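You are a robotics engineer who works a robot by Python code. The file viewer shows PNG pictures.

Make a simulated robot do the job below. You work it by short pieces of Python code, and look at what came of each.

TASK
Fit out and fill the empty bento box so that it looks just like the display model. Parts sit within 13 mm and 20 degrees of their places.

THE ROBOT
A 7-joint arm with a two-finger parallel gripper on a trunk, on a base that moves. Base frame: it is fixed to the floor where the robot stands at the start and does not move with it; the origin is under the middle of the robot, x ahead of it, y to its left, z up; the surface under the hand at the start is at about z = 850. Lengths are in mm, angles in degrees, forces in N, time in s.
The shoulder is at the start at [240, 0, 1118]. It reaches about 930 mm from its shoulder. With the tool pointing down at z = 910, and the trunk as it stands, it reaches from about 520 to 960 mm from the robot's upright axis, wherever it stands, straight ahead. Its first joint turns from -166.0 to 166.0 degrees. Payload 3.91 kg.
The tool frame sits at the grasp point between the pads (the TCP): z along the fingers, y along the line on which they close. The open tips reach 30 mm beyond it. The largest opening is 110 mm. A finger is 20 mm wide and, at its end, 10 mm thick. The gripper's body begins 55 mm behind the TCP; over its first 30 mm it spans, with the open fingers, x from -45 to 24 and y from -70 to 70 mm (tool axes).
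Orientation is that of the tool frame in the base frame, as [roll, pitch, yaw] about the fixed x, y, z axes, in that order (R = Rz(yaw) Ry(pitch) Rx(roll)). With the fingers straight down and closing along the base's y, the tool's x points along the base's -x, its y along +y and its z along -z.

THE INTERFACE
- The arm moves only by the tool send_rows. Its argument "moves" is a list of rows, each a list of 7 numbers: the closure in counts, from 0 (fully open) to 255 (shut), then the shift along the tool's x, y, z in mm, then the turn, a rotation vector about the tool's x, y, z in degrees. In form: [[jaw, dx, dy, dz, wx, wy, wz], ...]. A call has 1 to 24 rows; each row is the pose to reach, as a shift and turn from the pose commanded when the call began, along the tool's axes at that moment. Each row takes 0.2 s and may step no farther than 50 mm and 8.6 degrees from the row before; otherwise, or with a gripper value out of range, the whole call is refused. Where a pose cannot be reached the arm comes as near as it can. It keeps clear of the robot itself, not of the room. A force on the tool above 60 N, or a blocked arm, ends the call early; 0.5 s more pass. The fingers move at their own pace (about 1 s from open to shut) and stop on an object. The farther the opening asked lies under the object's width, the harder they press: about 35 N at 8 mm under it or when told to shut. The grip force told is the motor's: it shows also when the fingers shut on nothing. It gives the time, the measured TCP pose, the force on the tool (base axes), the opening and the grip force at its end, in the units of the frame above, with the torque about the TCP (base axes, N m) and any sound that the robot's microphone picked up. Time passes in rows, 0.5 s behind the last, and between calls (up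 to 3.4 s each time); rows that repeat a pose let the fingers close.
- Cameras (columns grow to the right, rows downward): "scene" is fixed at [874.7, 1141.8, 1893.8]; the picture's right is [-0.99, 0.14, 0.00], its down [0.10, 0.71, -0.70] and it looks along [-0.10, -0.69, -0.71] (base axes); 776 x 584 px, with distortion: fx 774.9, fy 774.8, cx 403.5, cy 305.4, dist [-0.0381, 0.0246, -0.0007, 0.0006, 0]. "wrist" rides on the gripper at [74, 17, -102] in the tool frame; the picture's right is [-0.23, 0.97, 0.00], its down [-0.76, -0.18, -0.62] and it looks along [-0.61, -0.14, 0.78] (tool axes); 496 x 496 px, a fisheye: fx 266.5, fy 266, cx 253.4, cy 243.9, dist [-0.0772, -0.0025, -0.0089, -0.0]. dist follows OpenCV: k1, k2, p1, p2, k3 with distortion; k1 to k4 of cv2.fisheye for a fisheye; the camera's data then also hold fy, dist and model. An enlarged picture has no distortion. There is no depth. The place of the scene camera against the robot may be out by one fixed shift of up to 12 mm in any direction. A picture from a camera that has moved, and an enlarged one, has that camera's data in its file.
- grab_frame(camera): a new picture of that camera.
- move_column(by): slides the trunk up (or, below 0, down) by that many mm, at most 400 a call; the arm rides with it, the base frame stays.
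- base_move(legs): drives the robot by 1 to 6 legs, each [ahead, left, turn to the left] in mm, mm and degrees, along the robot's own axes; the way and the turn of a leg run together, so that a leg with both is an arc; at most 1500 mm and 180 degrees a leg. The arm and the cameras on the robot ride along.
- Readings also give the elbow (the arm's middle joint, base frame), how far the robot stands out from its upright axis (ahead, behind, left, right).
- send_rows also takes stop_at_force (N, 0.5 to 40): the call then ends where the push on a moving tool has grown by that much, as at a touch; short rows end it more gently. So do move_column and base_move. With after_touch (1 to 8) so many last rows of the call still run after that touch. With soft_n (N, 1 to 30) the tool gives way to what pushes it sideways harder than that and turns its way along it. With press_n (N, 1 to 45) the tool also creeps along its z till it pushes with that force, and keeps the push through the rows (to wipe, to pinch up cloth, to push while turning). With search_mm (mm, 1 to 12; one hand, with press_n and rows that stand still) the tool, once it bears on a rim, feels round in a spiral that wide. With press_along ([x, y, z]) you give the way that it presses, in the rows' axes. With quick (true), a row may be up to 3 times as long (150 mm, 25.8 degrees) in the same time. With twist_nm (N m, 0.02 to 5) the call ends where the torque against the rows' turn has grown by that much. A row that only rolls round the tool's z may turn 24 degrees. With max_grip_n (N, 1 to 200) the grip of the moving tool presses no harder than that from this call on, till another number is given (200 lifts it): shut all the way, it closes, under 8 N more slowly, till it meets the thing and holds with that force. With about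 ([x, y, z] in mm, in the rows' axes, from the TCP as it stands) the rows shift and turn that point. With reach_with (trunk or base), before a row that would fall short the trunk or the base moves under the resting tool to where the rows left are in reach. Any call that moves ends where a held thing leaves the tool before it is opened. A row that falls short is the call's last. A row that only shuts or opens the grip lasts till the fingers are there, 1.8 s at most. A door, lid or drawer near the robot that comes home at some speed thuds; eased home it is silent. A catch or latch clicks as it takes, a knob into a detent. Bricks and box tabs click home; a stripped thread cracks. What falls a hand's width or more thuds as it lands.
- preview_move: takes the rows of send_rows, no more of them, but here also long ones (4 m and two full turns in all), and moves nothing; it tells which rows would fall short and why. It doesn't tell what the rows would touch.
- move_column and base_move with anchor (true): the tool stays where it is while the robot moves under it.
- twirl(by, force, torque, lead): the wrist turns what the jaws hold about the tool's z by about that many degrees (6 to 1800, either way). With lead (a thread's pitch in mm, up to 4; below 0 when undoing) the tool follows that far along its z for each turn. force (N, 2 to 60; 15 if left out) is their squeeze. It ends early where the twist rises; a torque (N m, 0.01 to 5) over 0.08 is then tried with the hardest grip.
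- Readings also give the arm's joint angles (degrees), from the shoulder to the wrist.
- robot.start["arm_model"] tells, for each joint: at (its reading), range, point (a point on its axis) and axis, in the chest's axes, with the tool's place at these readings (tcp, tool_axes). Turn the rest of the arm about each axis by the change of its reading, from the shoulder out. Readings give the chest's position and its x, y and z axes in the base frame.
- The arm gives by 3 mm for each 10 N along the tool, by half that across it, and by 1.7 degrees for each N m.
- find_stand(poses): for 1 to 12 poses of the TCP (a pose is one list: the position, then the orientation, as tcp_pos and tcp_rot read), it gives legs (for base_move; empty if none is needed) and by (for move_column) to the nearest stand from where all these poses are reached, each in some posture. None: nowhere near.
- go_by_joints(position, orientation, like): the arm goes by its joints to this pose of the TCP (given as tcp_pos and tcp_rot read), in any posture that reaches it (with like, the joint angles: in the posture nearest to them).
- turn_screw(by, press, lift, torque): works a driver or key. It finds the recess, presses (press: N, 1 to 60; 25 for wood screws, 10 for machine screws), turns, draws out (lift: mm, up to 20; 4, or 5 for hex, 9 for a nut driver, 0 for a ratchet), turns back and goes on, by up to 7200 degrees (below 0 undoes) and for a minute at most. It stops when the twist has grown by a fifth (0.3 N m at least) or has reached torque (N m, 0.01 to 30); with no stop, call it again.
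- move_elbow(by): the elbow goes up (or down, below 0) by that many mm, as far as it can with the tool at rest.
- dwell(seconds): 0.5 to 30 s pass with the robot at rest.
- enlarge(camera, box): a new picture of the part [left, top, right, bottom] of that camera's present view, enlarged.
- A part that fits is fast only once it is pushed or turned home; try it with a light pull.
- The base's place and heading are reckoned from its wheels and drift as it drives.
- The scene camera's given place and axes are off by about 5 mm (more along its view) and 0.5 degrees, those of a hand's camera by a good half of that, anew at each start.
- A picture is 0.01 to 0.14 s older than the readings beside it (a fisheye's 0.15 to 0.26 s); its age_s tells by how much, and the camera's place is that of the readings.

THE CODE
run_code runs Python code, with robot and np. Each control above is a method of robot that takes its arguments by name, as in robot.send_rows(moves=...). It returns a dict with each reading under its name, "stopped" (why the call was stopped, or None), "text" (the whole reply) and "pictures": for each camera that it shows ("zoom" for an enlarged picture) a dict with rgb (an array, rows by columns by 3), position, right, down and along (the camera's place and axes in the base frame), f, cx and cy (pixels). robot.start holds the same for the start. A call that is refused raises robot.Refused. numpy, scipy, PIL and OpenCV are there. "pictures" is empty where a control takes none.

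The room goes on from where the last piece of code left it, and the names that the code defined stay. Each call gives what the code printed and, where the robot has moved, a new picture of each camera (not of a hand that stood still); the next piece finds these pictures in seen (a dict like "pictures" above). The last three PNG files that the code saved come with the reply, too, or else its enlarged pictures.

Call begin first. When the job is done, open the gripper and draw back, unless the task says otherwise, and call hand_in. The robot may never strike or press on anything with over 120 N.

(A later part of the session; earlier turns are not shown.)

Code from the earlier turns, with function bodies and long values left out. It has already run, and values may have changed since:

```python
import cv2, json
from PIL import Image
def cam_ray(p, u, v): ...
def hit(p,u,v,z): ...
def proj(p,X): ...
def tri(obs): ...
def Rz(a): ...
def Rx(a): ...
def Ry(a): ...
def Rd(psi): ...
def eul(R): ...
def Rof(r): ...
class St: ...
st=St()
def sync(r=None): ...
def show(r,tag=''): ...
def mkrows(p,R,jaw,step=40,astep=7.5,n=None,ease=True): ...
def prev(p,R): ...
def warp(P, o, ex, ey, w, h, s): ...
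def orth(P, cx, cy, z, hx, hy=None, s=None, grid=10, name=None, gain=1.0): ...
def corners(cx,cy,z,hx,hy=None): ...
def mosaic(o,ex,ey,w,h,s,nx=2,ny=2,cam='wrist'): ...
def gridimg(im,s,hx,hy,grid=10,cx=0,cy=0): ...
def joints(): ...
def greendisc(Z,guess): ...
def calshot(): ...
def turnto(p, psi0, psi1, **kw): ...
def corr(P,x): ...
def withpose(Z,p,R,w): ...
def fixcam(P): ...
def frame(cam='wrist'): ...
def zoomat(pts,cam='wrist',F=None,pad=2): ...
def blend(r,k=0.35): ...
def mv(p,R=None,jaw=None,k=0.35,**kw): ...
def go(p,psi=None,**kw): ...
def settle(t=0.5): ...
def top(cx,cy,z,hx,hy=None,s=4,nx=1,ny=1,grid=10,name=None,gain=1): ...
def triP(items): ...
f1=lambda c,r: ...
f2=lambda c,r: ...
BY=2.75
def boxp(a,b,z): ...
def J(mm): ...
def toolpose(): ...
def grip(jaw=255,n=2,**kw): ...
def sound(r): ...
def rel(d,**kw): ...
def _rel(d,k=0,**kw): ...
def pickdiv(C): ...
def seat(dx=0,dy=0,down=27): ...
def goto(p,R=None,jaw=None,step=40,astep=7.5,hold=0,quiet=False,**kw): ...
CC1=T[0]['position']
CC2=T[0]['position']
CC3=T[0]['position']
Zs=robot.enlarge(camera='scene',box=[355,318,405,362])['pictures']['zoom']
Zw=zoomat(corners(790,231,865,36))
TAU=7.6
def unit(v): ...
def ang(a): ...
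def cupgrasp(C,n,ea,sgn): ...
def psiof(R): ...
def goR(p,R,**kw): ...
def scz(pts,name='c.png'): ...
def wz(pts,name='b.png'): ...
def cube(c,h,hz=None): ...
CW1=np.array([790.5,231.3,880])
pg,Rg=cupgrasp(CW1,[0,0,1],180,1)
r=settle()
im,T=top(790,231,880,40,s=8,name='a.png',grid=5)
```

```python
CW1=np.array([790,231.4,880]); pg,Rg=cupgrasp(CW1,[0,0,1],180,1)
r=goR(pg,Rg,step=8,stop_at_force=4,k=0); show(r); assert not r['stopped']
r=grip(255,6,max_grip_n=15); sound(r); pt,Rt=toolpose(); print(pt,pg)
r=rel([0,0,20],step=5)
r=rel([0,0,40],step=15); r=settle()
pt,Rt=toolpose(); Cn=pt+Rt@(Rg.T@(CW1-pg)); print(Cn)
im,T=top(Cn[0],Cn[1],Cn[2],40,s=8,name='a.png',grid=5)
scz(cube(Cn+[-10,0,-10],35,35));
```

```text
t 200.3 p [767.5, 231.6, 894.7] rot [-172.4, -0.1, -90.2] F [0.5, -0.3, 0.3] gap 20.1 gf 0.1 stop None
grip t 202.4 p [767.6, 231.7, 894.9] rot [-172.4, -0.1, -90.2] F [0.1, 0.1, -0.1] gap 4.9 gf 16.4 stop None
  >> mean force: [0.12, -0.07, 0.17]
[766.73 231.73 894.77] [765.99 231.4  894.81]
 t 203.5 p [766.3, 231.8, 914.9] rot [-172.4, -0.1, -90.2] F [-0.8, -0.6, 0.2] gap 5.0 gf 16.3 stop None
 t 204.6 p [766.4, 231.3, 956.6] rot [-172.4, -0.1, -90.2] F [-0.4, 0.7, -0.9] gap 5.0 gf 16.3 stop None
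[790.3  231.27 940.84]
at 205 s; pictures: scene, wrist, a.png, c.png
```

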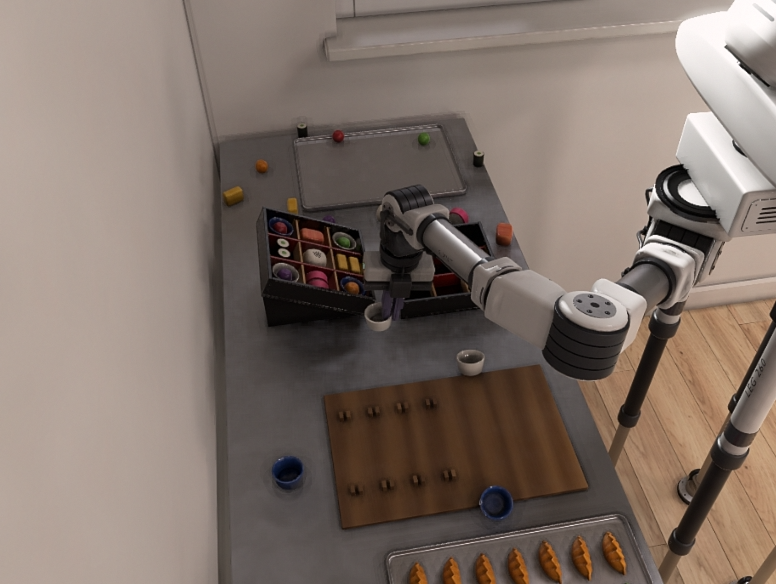

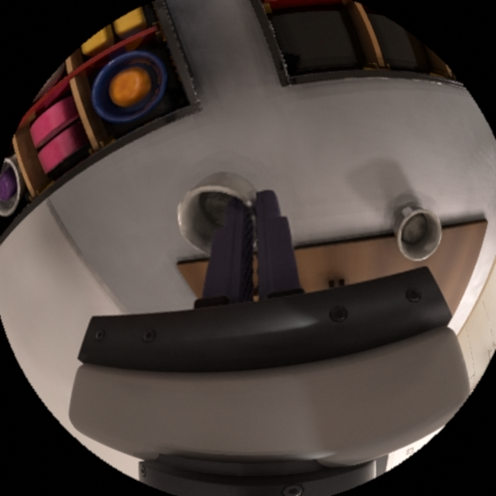

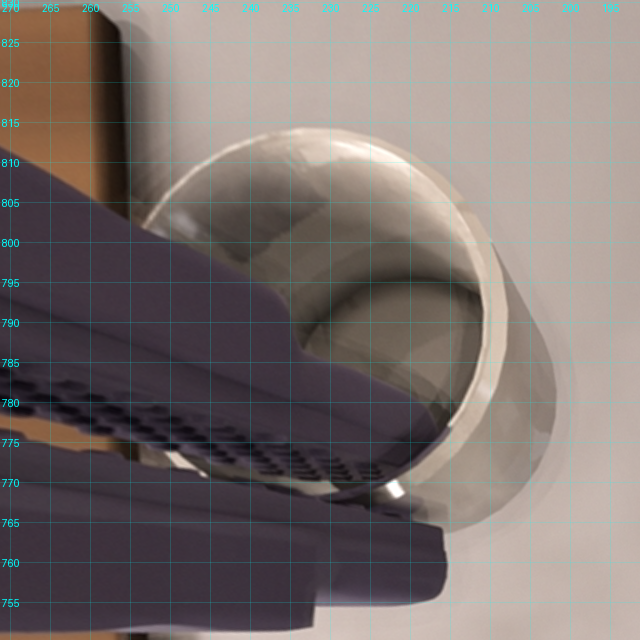

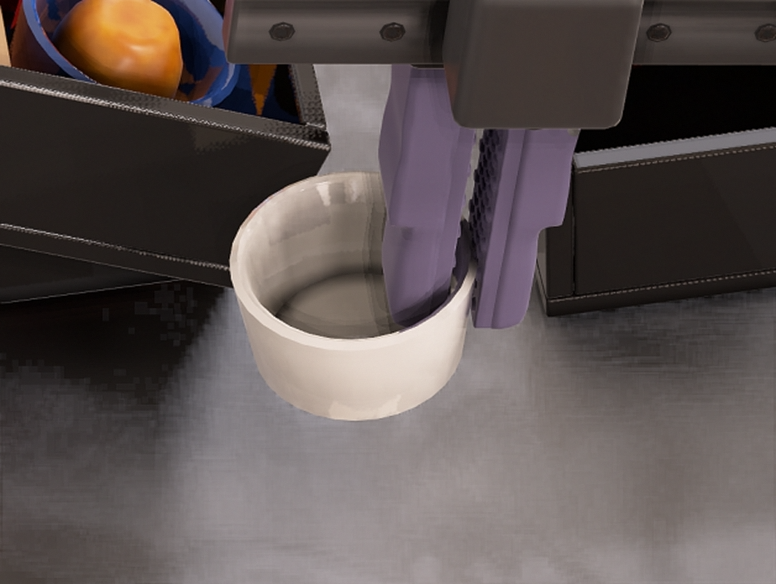

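```python
def cuphover(sa,sb,sgn,off=66):
    ea=np.degrees(np.arctan2(-sb,-sa))+BY
    C=boxp(sa*off,sb*off,884); p,R=cupgrasp(C,[0,0,1],ea,sgn); print('psi',psiof(R))
    goR(p+[0,0,75],R,step=30,astep=6)
    goR(p+[0,0,44],R,step=15); r=settle(); show(r); print(r['joint angles']); pt,Rt=toolpose(); print(pt-p)
    im,T=top(C[0],C[1],886,45,s=8,name='a.png',grid=5,gain=1.3)
    scz(cube(C+[0,0,10],45,35))
    return C,p,R
goR([740,200,975],Rg,step=20)
C,p,R=cuphover(1,1,1)
```

```text
psi 137.75
 t 209.5 p [695.6, 117.4, 942.9] rot [-172.3, 0.0, -42.3] F [-0.5, 0.1, -0.1] gap 5.0 gf 15.6 stop None
[-31.0, 106.8, 92.3, 120.5, 81.9, 85.1, -46.1]
[ 0.97  0.1  43.81]
at 210 s; pictures: scene, wrist, a.png, c.png
```

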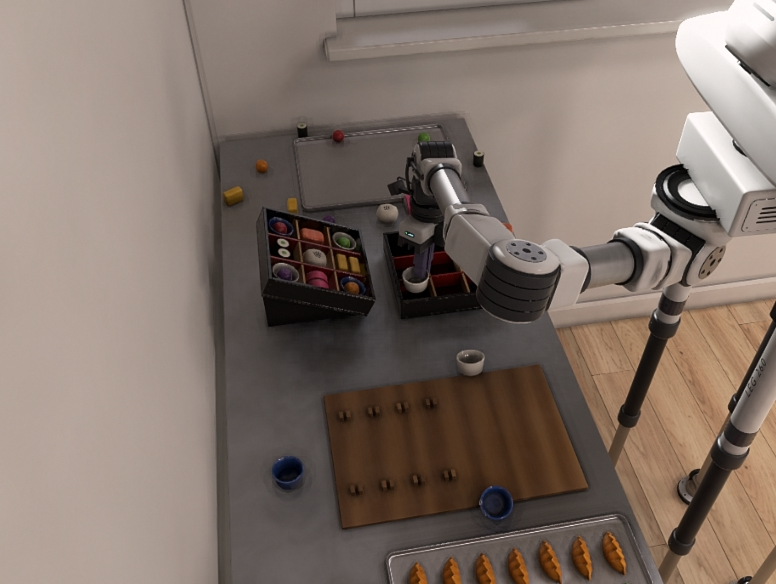

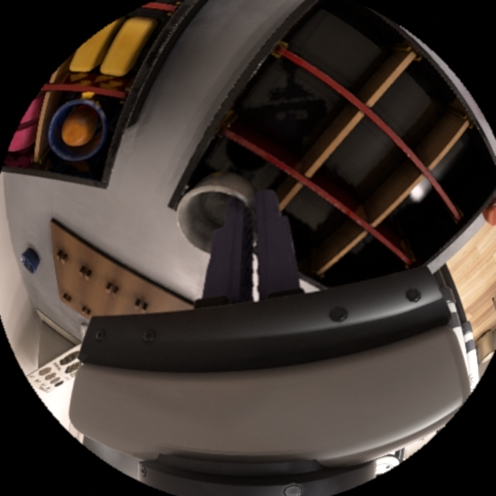

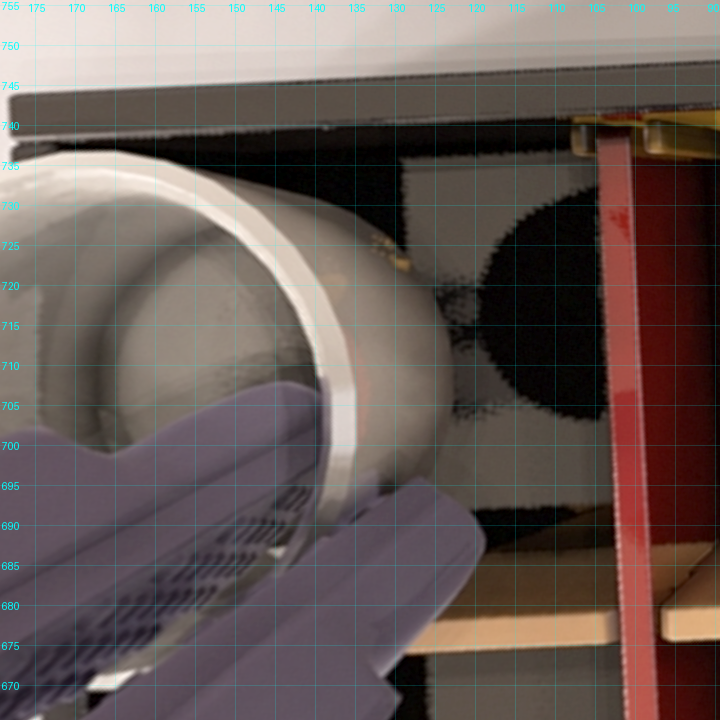

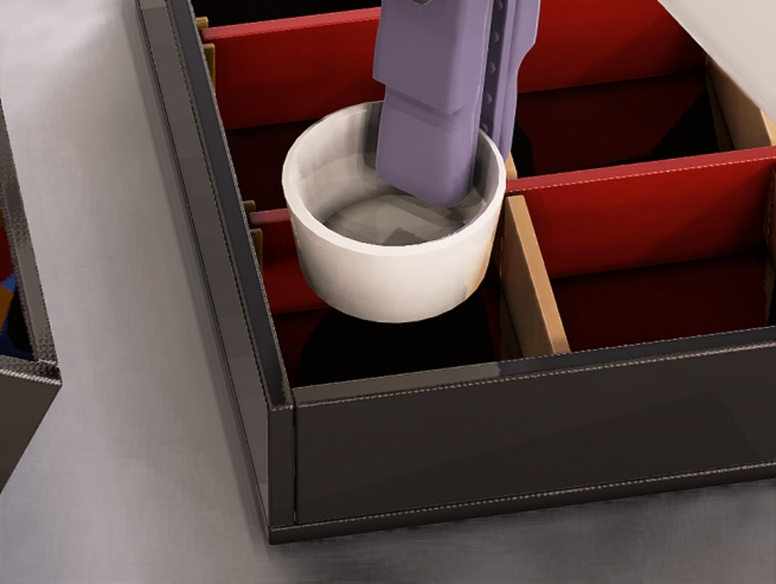

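```python
r=rel([-0.4,0,-20],step=4,stop_at_force=3)
if not r['stopped']: r=rel([0,0,-27],step=1.5,stop_at_force=3)
settle(); pt,Rt=toolpose(); print(pt-p)
im,T=top(C[0],C[1],886,45,s=8,name='a.png',grid=5,gain=1.3)
scz(cube(C+[0,0,0],45,35));
```

```text
t 211.2 p [694.1, 116.9, 923.9] rot [-172.3, 0.0, -42.3] F [0.1, 0.6, -0.4] gap 5.0 gf 15.9 stop None
STOP t 215.2 p [695.0, 115.4, 901.1] rot [-172.3, 0.0, -42.3] F [-1.0, -0.5, 0.6] gap 5.0 gf 16.2 stop stopped in row 17: the force on the tool changed by as much as was asked; the commanded pose now lies on the row's line, as far along as the tool got
 t 215.2 p [695.0, 115.4, 901.1] rot [-172.3, 0.0, -42.3] F [-1.0, -0.5, 0.6] gap 5.0 gf 16.2 stop stopped in row 17: the force on the tool changed by as much as was asked; the commanded pose now lies on the row's line, as far along as the tool got
  >> stopped in row 17: the force on the tool changed by as much as was asked; the commanded pose now lies on the row's line, as far along as the tool got
[ 0.17 -0.89  1.95]
at 216 s; pictures: scene, wrist, a.png, c.png
```

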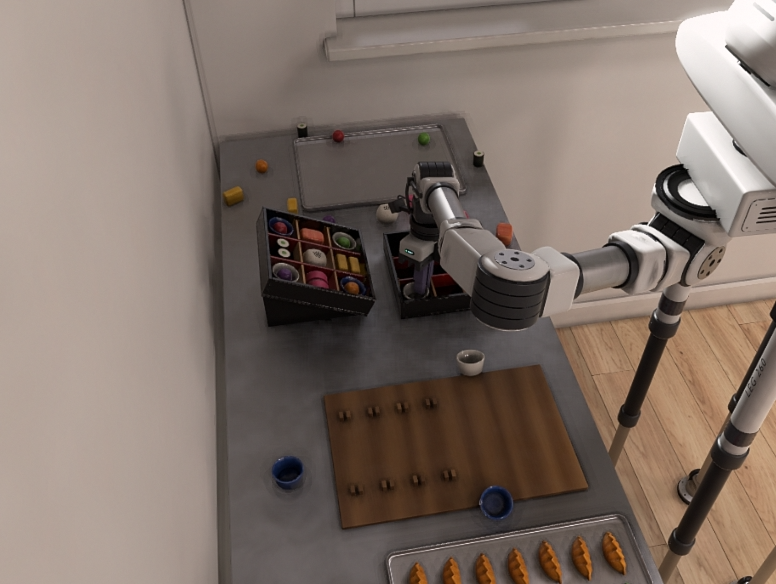

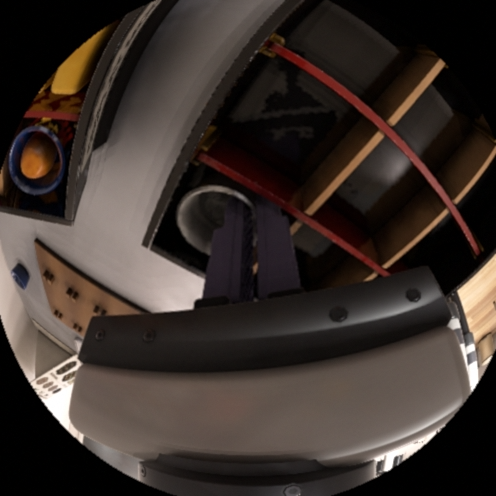

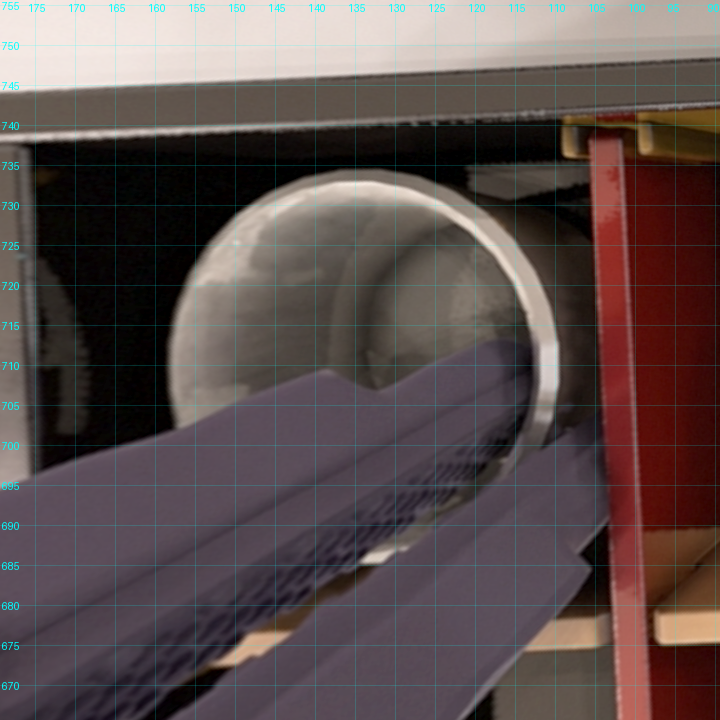

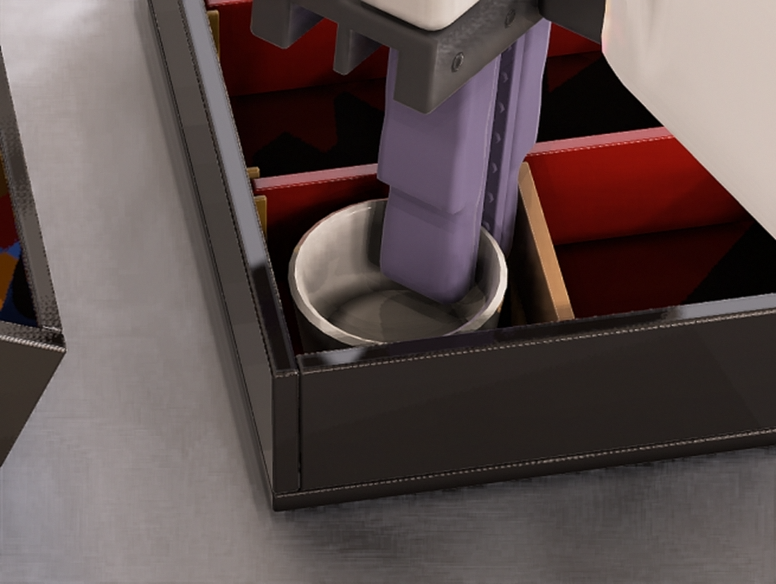

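```python
def cuprelease(sgn):
    r=rel([0,0,-0.8],step=0.4,hold=2)
    r=grip(J(9.5),3); sound(r)
    d=-sgn*st.R[:,1]*1.0
    r=rel(d,step=1)
    r=rel(-st.R[:,2]*24,step=4,stop_at_force=5)
    if not r['stopped']: r=rel([0,0,40],step=20)
cuprelease(1)
scz(cube(C+[0,0,0],45,35));
# look at the leaning white cup
go([650,290,1000],0); r=settle(); r=settle()
```

```text
t 216.5 p [694.9, 115.7, 901.1] rot [-172.2, -0.1, -42.4] F [-0.4, -2.3, 2.5] gap 5.0 gf 16.6 stop None
  >> mean force: [0.1, -1.62, 2.35]
grip t 217.7 p [694.9, 116.0, 900.6] rot [-172.2, -0.1, -42.4] F [0.3, 0.0, -0.3] gap 9.5 gf 0.0 stop None
  >> mean force: [0.0, 0.06, 0.94]
 t 218.2 p [695.5, 115.7, 901.0] rot [-172.2, -0.1, -42.4] F [1.1, 0.9, -0.2] gap 9.6 gf 0.1 stop None
 t 220.1 p [692.6, 115.9, 924.1] rot [-172.2, -0.1, -42.4] F [0.2, 0.3, 0.6] gap 9.6 gf 0.1 stop None
 t 220.9 p [693.0, 114.4, 964.5] rot [-172.3, -0.1, -42.4] F [-0.8, -0.6, 0.5] gap 9.6 gf 0.1 stop None
at 227 s; pictures: scene, wrist, c.png
```

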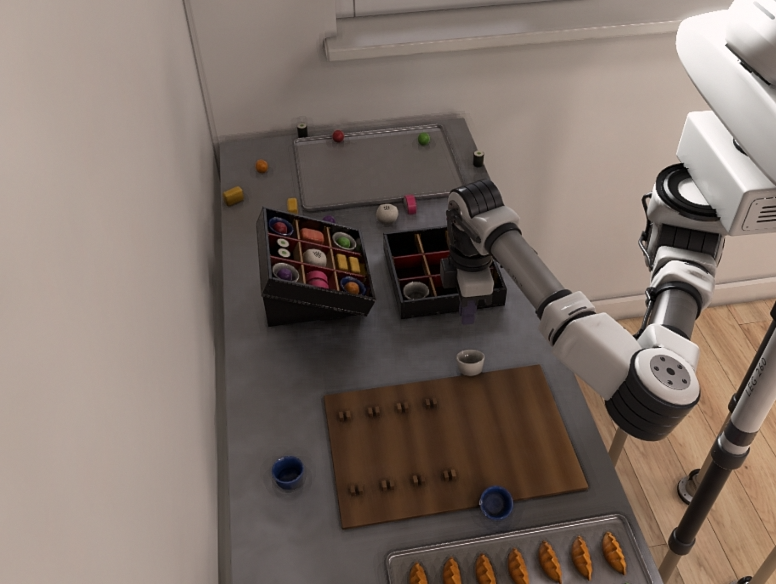

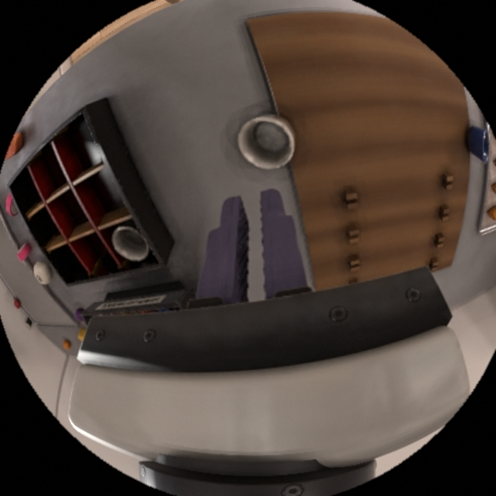

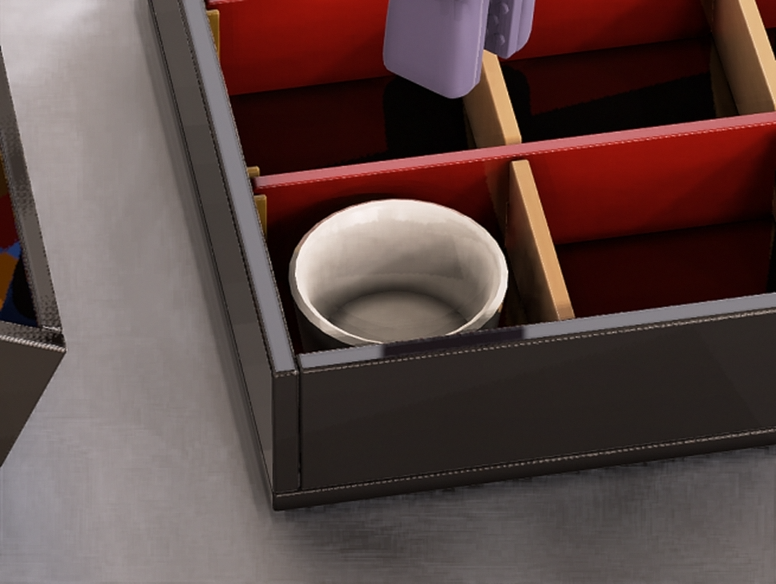

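```python
from scipy.optimize import minimize
from scipy.ndimage import gaussian_filter, map_coordinates
def circ(x,r=24.4,n=72):
    nn=unit([x[3],x[4],1]); u=unit(np.cross([0,1,0],nn)); v=np.cross(nn,u); t=np.linspace(0,2*np.pi,n,endpoint=False)
    return x[:3]+r*(np.outer(np.cos(t),u)+np.outer(np.sin(t),v))
def fitrim(views,x0,feat):
    x=np.array(x0,float)
    for sig in (1.2,0.6,0.3):
        G=[]
        for Z in views:
            pxmm=Z['f']/np.linalg.norm(Z['position']-x[:3]); G.append(gaussian_filter(feat(Z['rgb'].astype(float)),sig*pxmm))
        def cost(y):
            y=np.r_[y[:3],y[3:]/25]; c=0
            for Z,g in zip(views,G):
                a=proj(Z,circ(y,24.4-max(sig,.5)));b=proj(Z,circ(y,24.4+max(sig,.5)))
                d=map_coordinates(g,a.T[::-1],order=1,mode='nearest')-map_coordinates(g,b.T[::-1],order=1,mode='nearest')
                c-=np.tanh(d/25).mean()
            return c
        y0=np.r_[x[:3],x[3:]*25]
        s=minimize(cost,y0,method='Nelder-Mead',options=dict(initial_simplex=np.vstack([y0,y0+np.eye(5)*sig*1.5]),xatol=.02,fatol=1e-4)); x=np.r_[s.x[:3],s.x[3:]/25]
    ims=[]
    for Z in views:
        im=Z['rgb'].copy()
        for u,v in proj(Z,circ(x)): cv2.circle(im,(int(round(u)),int(round(v))),1,(255,0,0),-1)
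        ims.append(im)
    Image.fromarray(np.hstack(ims)).save('a.png'); print(x,'tilt',np.degrees(np.arctan(np.hypot(x[3],x[4]))),'dir',np.degrees(np.arctan2(x[4],x[3])),s.fun)
    return x
c0=np.array([640.5,303.5,884])
V=[zoomat(cube(c0,30,12))]
go([690,320,1000],90); settle(); settle(); V.append(zoomat(cube(c0,30,12)))
go([670,380,1000],60); settle(); settle(); V.append(zoomat(cube(c0,30,12)))
xw2=fitrim(V,[640.5,303.5,884,0.016,-0.33],lambda im:im.mean(2))
```

```text
[641.09 303.98 884.1   -0.02  -0.33] tilt 18.10377743478043 dir -94.11632776557194 -2.691500689595161
at 233 s; pictures: scene, wrist, a.png
```

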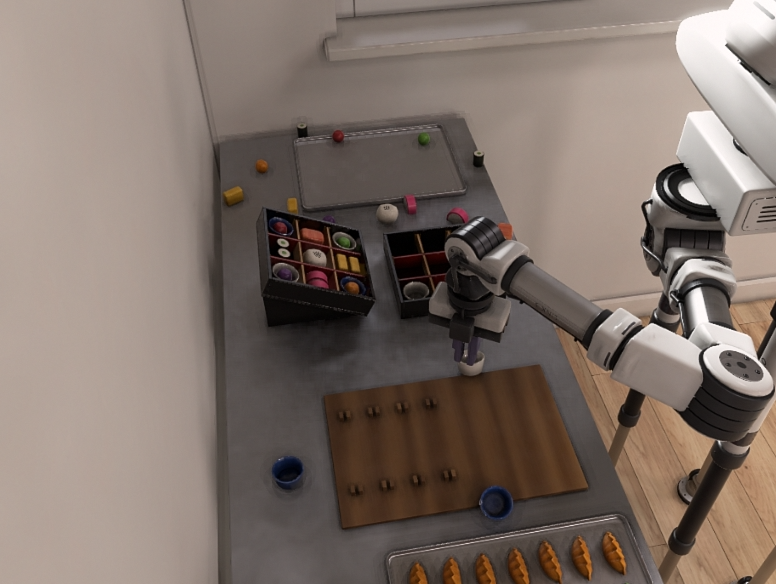

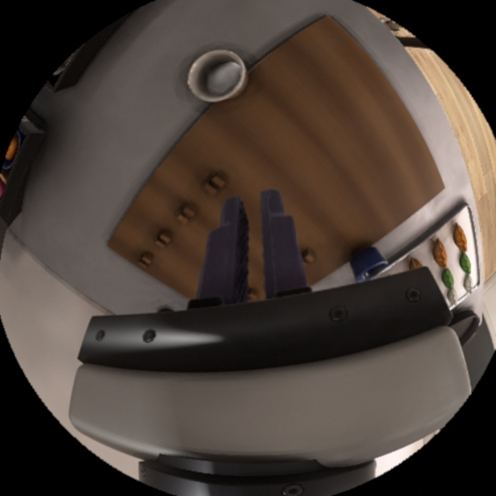

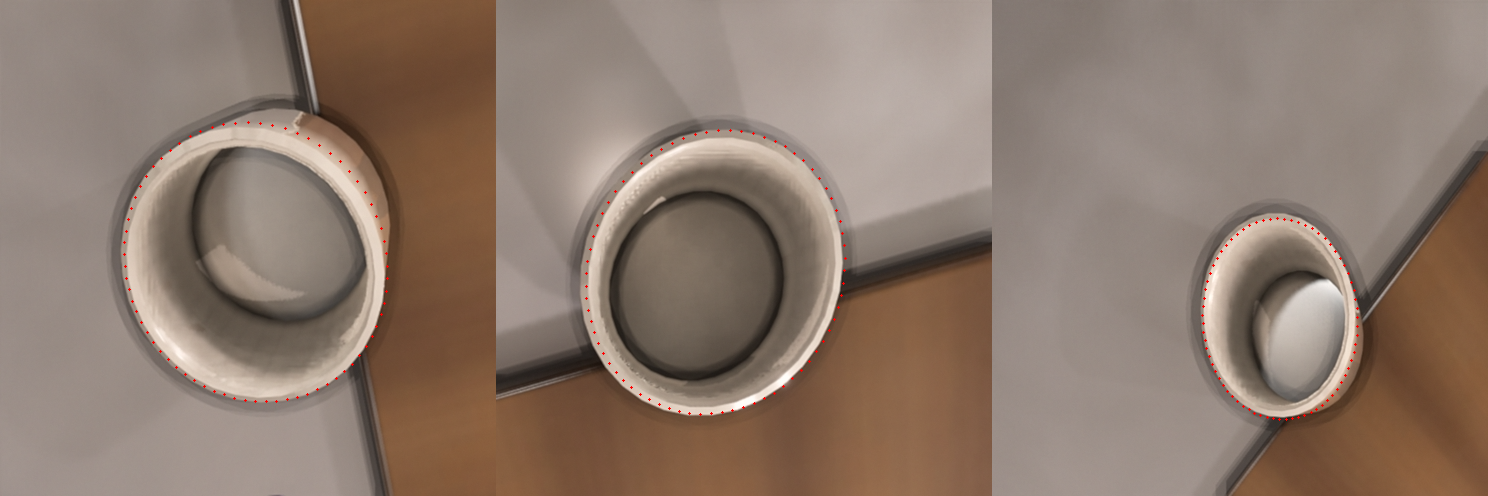

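```python
def cuppick(C,n,ea,sgn):
    pg,Rg=cupgrasp(C,n,ea,sgn); print(pg,eul(Rg),psiof(Rg))
    goR(pg-70*Rg[:,2],Rg,jaw=J(20),step=30,astep=6)
    goR(pg-28*Rg[:,2],Rg,step=15); r=settle(); show(r); print(r['joint angles'])
    r=goR(pg,Rg,step=6,stop_at_force=4,k=0); show(r); assert not r['stopped']
    r=grip(255,6,max_grip_n=15); sound(r); pt,Rt=toolpose(); print(pt-pg)
    assert r['finger_gap']>3.5
    r=rel([0,0,20],step=5)
    r=rel([0,0,50],step=15); r=settle()
    pt,Rt=toolpose(); Cn=pt+Rt@(Rg.T@(C-pg)); nn=Rt@Rg.T@unit(n)
    Z=zoomat(cube(Cn,32,15)); im=Z['rgb'].copy()
    for u,v in proj(Z,circ(np.r_[Cn,nn[:2]/nn[2]])): cv2.circle(im,(int(round(u)),int(round(v))),1,(255,0,0),-1)
    Image.fromarray(im).save('b.png')
    return pg,Rg
pg,Rg=cuppick(np.array([640.9,303.9,884.1]),[0.0,-0.33,1],90,1)
```

```text
[640.9  322.06 905.68] [169.34   0.   180.  ] 0.0
 t 237.3 p [641.1, 317.4, 933.4] rot [169.3, -0.1, -180.0] F [-0.8, -0.4, -0.5] gap 19.7 gf 0.1 stop None
[-65.0, 101.2, 88.3, 137.2, 84.4, 93.2, 108.3]
 t 238.8 p [641.5, 322.3, 907.1] rot [169.3, -0.1, -180.0] F [-0.6, -0.1, 0.5] gap 19.7 gf 0.1 stop None
grip t 241.2 p [641.5, 322.6, 907.4] rot [169.3, 0.0, -179.9] F [-0.3, 0.6, 0.1] gap 5.2 gf 14.4 stop None
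  >> mean force: [-0.04, -0.19, 0.22]
[-0.08  0.74  0.94]
 t 242.5 p [639.7, 322.3, 925.6] rot [169.3, 0.0, -179.9] F [-0.3, 0.7, -0.3] gap 5.2 gf 14.7 stop None
 t 243.6 p [640.4, 320.4, 975.0] rot [169.3, 0.0, -179.9] F [0.6, 0.4, -0.9] gap 5.2 gf 14.7 stop None
at 244 s; pictures: scene, wrist, b.png
```

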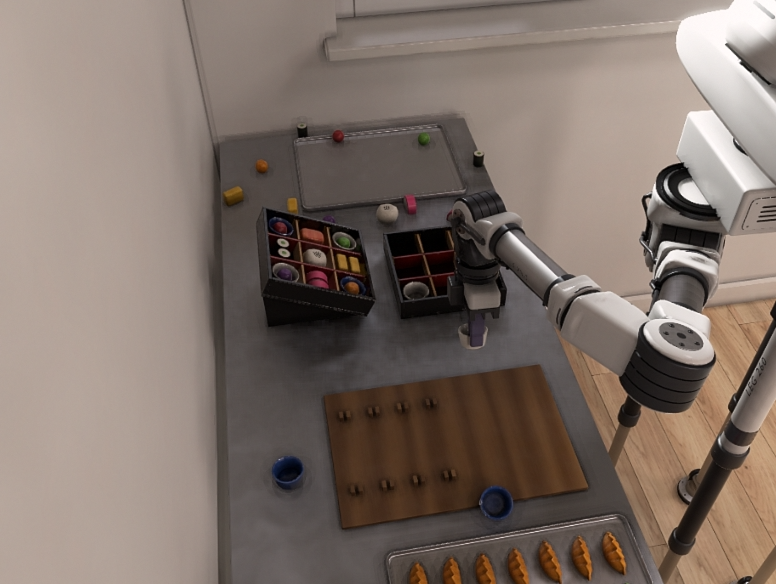

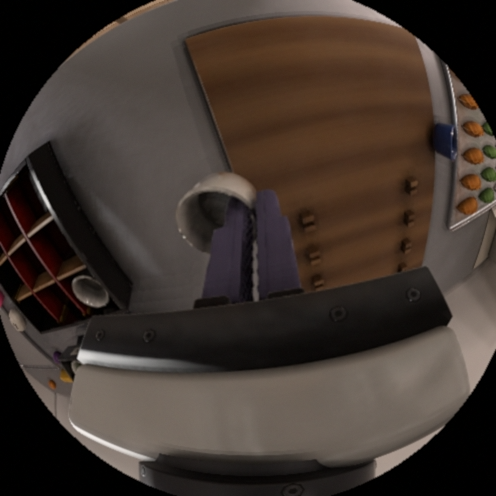

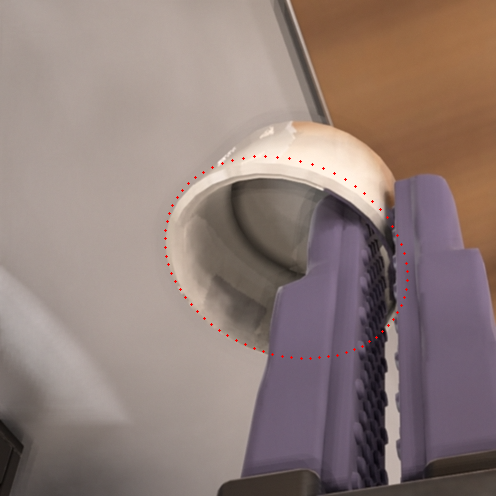

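```python
p_,R_=cupgrasp([0,0,0],[0,0,1],90,1)
goR([630,200,985],R_,step=25,astep=5)
C,p,R=cuphover(-1,-1,1)
```

```text
psi -42.25
 t 249.1 p [598.9, 15.3, 941.6] rot [-172.2, -0.1, 137.5] F [0.8, -0.4, -0.2] gap 5.2 gf 15.3 stop None
[-20.1, 95.8, 86.1, 122.7, 79.1, 83.4, 120.1]
[-1.89  0.68 42.91]
at 249 s; pictures: scene, wrist, a.png, c.png
```

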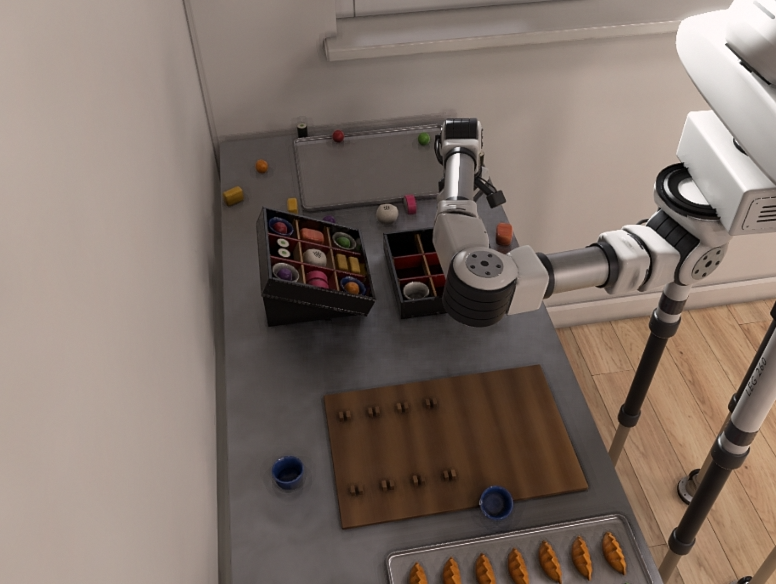

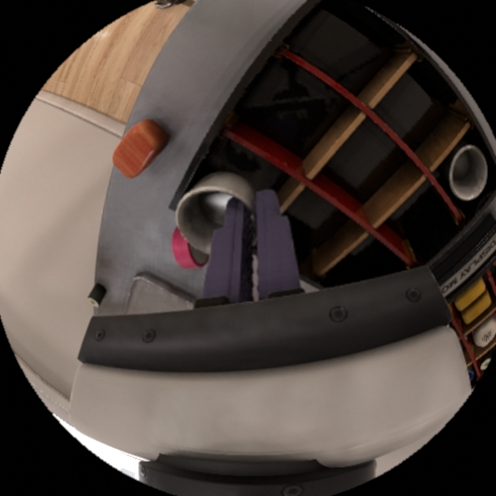

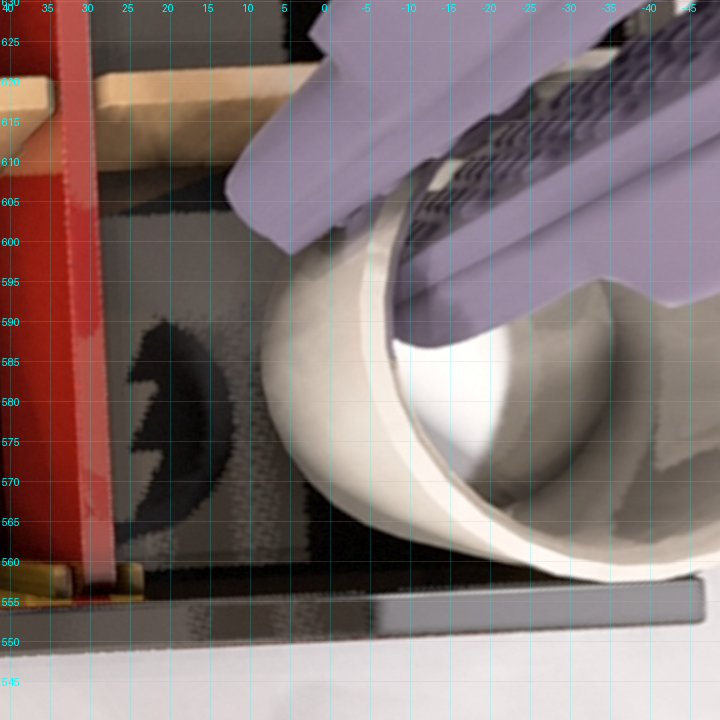

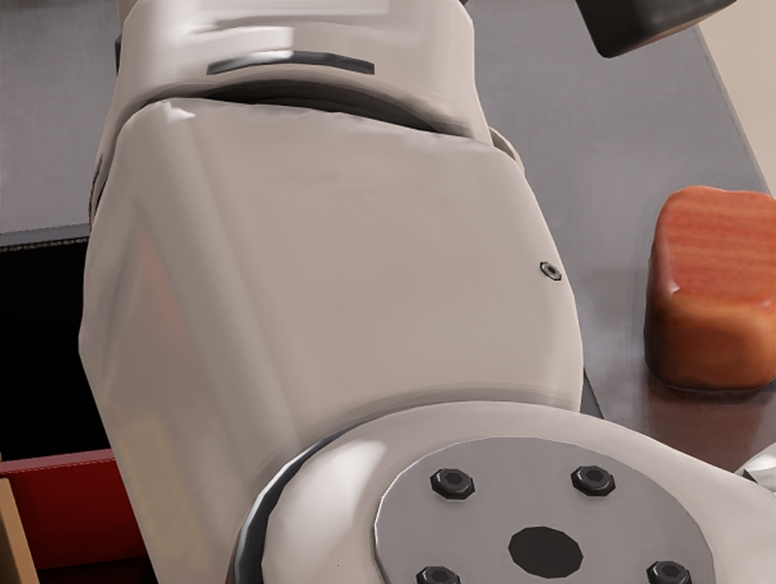

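```python
def cuplower(d,sgn):
    r=rel([d[0],d[1],-20],step=4,stop_at_force=3)
    if not r['stopped']: r=rel([0,0,-27],step=1.5,stop_at_force=3)
    settle(); pt,Rt=toolpose(); print(pt-p)
    im,T=top(C[0],C[1],886,45,s=8,name='a.png',grid=5,gain=1.3)
    if pt[2]-p[2]<3.6: cuprelease(sgn); return True
    print('NOT DOWN'); return False
cuplower([1.3,0],1)
```

```text
t 250.7 p [602.2, 14.0, 923.5] rot [-172.2, 0.0, 137.5] F [0.3, -0.5, -0.6] gap 5.2 gf 14.5 stop None
STOP t 254.6 p [601.4, 15.0, 901.9] rot [-172.0, 0.1, 137.5] F [-0.4, -0.3, 0.2] gap 5.2 gf 14.7 stop stopped in row 17: the force on the tool changed by as much as was asked; the commanded pose now lies on the row's line, as far along as the tool got
 t 254.6 p [601.4, 15.0, 901.9] rot [-172.0, 0.1, 137.5] F [-0.4, -0.3, 0.2] gap 5.2 gf 14.7 stop stopped in row 17: the force on the tool changed by as much as was asked; the commanded pose now lies on the row's line, as far along as the tool got
  >> stopped in row 17: the force on the tool changed by as much as was asked; the commanded pose now lies on the row's line, as far along as the tool got
[1.08 0.79 2.61]
 t 256.0 p [601.4, 14.8, 902.0] rot [-172.3, -0.2, 137.5] F [1.1, 0.1, 2.2] gap 5.2 gf 14.2 stop None
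  >> mean force: [0.54, 0.04, 1.86]
grip t 257.2 p [601.8, 13.7, 899.7] rot [-172.3, -0.1, 138.0] F [-0.7, -0.9, 0.0] gap 9.5 gf 0.0 stop None
  >> mean force: [-0.45, -0.47, 1.97]
 t 257.5 p [601.8, 13.6, 899.7] rot [-172.3, -0.1, 138.1] F [-0.2, -1.5, -0.6] gap 9.9 gf 0.1 stop None
 t 259.1 p [602.2, 16.0, 924.0] rot [-172.3, 0.0, 138.1] F [0.2, 0.6, -0.1] gap 10.0 gf 0.0 stop None
 t 259.9 p [604.3, 15.9, 964.4] rot [-172.5, -0.1, 138.1] F [0.0, -0.5, -0.2] gap 10.0 gf 0.0 stop None
at 260 s; pictures: scene, wrist, a.png
```

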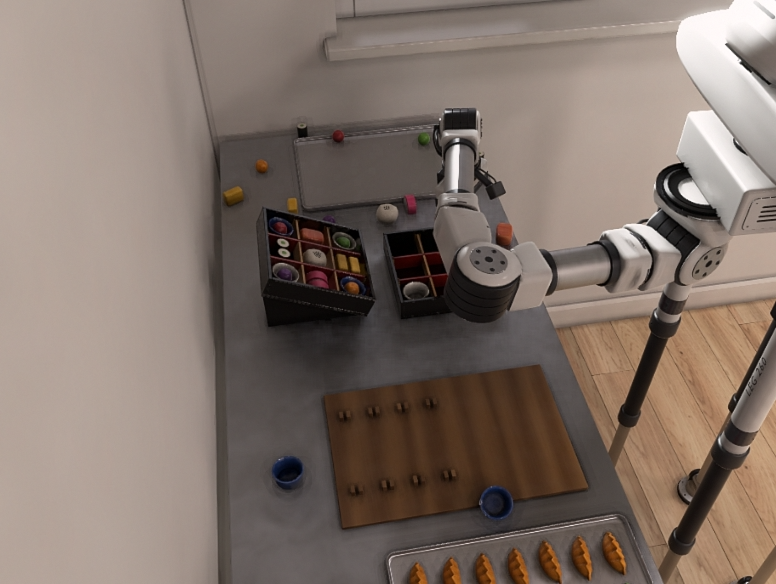

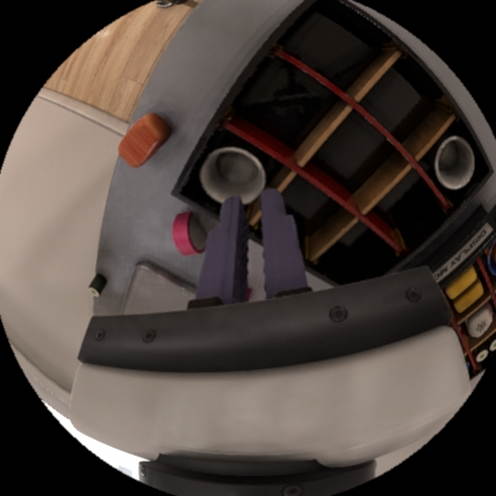

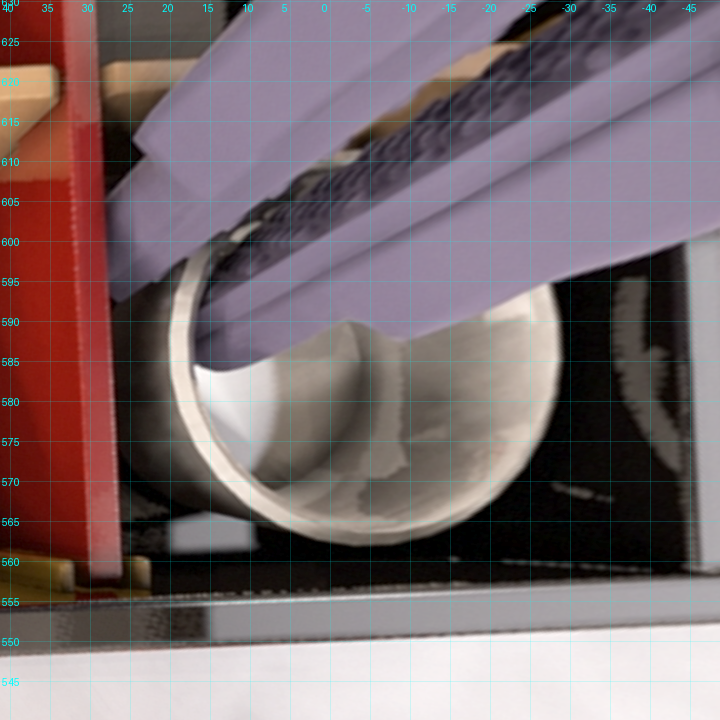

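```python
st.psi=psiof(st.R)
go([640,200,1010],40,jaw=J(60))
go([680,520,1010],80); r=settle(); settle(); print(r['joint angles'],r['elbow'])
c0=np.array([655,570,884.])
V=[zoomat(cube(c0,36,15))]
im,T=top(655,570,884,45,s=8,name='b.png',grid=5)
```

```text
[-90.9, 103.3, 79.9, 116.7, 74.0, 92.9, 73.1] [344.5, 651.7, 1188.1]
at 266 s; pictures: scene, wrist, b.png
```

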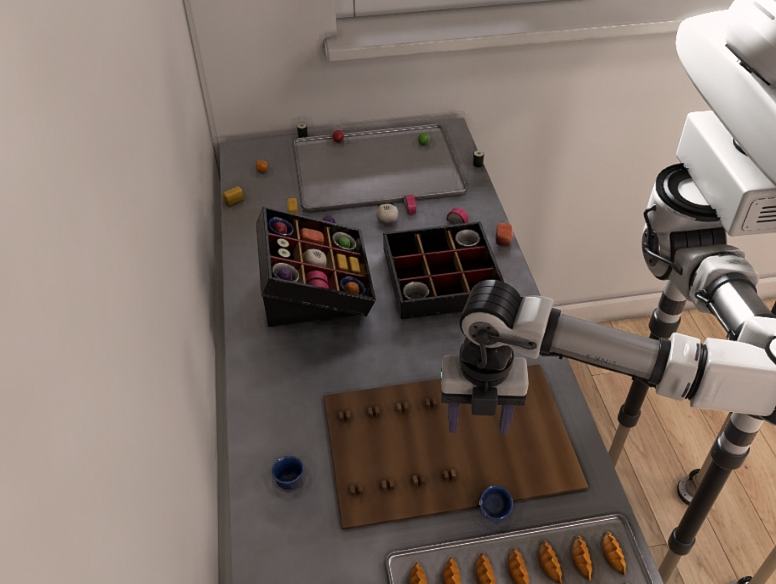

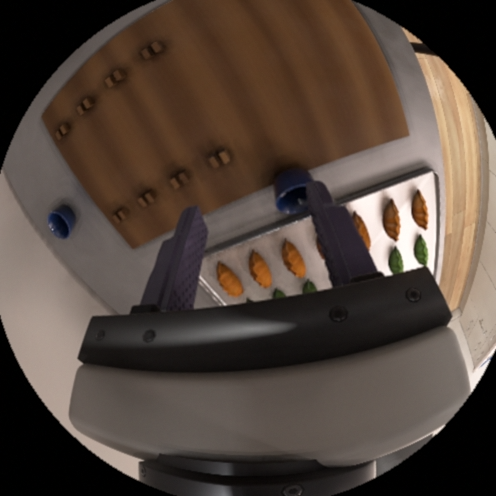

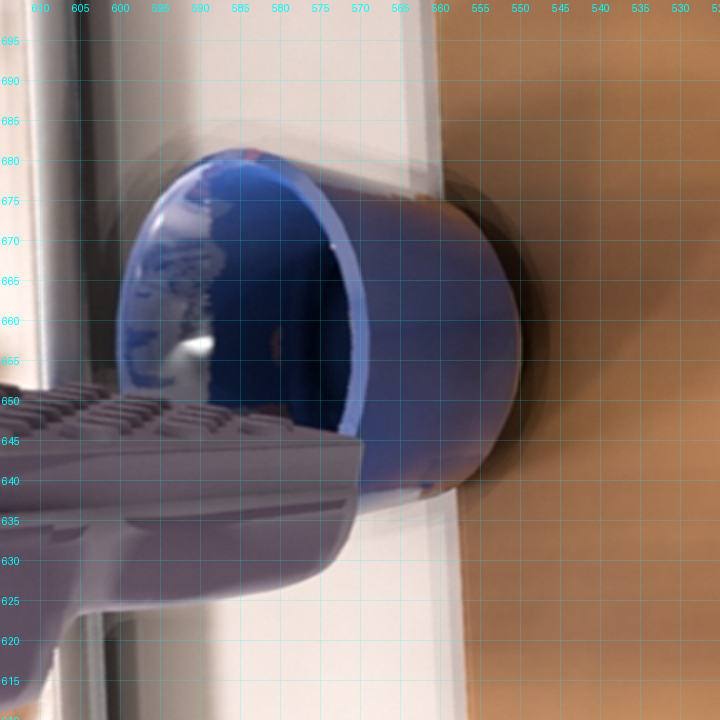

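```python
c0=np.array([657,585,883.])
go([675,640,1010],90,jaw=0); r=settle(); settle(); print(r['joint angles'],r['elbow'])
V=[zoomat(cube(c0,32,12))]
go([665,590,1010],10); r=settle(); settle(); print(r['joint angles'],r['elbow'])
V.append(zoomat(cube(c0,32,12)))
go([670,600,1010],170); r=settle(); settle(); print(r['joint angles'],r['elbow'])
V.append(zoomat(cube(c0,32,12)))
blue=lambda im:np.clip((im[...,2]-im[...,0])*2.0,-20,80)
xb2=fitrim(V,[657,585,883,-0.015,0.33],blue)
```

```text
[-95.6, 102.0, 82.5, 103.0, 76.9, 94.4, 81.4] [312.7, 653.6, 1182.9]
[-95.3, 96.9, 77.3, 110.9, 79.2, 99.0, 152.8] [316.5, 658.8, 1148.8]
[-96.4, 108.0, 85.7, 108.7, 71.8, 88.2, -2.4] [313.4, 647.9, 1215.3]
[657.37 585.15 887.97  -0.03   0.49] tilt 26.34216089920027 dir 93.6825817994515 -2.96141800349522
at 278 s; pictures: scene, wrist, a.png
```

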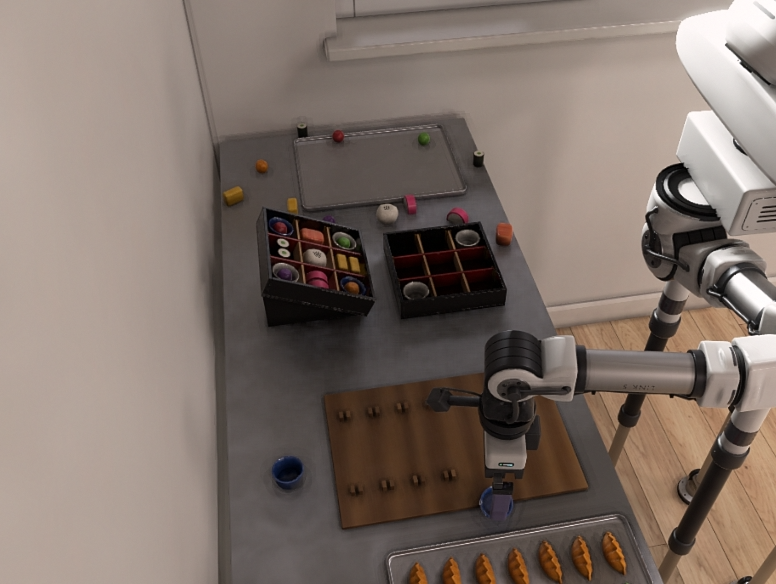

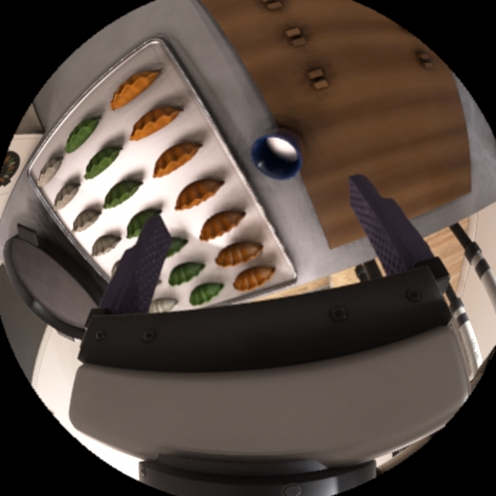

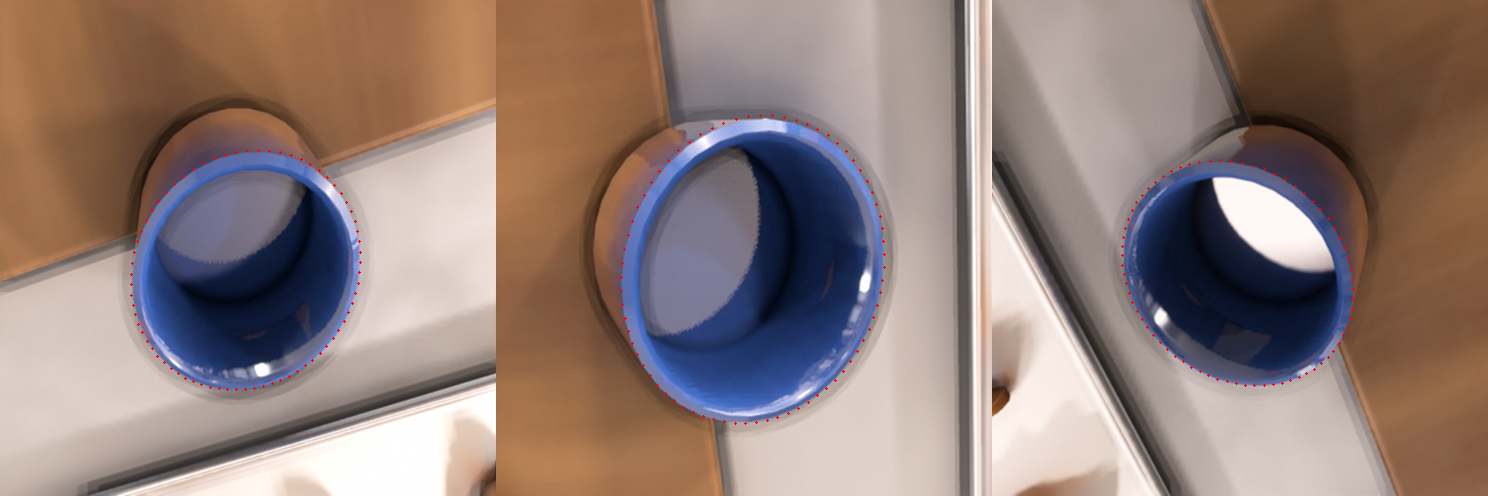

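```python
Cb=np.array([657.4,585.1,886.3]); nb=[-0.03,0.49,1]
pg,Rg=cupgrasp(Cb,nb,-86.5,1); print(pg,eul(Rg),psiof(Rg))
goR(pg-70*Rg[:,2],Rg,jaw=J(20),step=30,astep=6)
goR(pg-28*Rg[:,2],Rg,step=15); r=settle(); show(r); print(r['joint angles'])
V.append(zoomat(cube(Cb,32,12)))
im=V[-1]['rgb'].copy()
for u,v in proj(V[-1],circ(np.r_[Cb,nb[:2]],24.2)): cv2.circle(im,(int(round(u)),int(round(v))),1,(255,0,0),-1)
Image.fromarray(im).save('b.png')
scz(cube(Cb+[0,0,10],35,35));
```

```text
[658.32 570.1  910.17] [161.45  -0.     3.5 ] 183.499418307025
 t 282.2 p [658.9, 578.5, 937.5] rot [161.3, 0.2, 3.3] F [0.0, 0.5, -0.4] gap 29.9 gf 0.1 stop None
[-98.7, 97.5, 91.1, 107.4, 64.8, 83.4, -10.0]
at 283 s; pictures: scene, wrist, b.png, c.png
```

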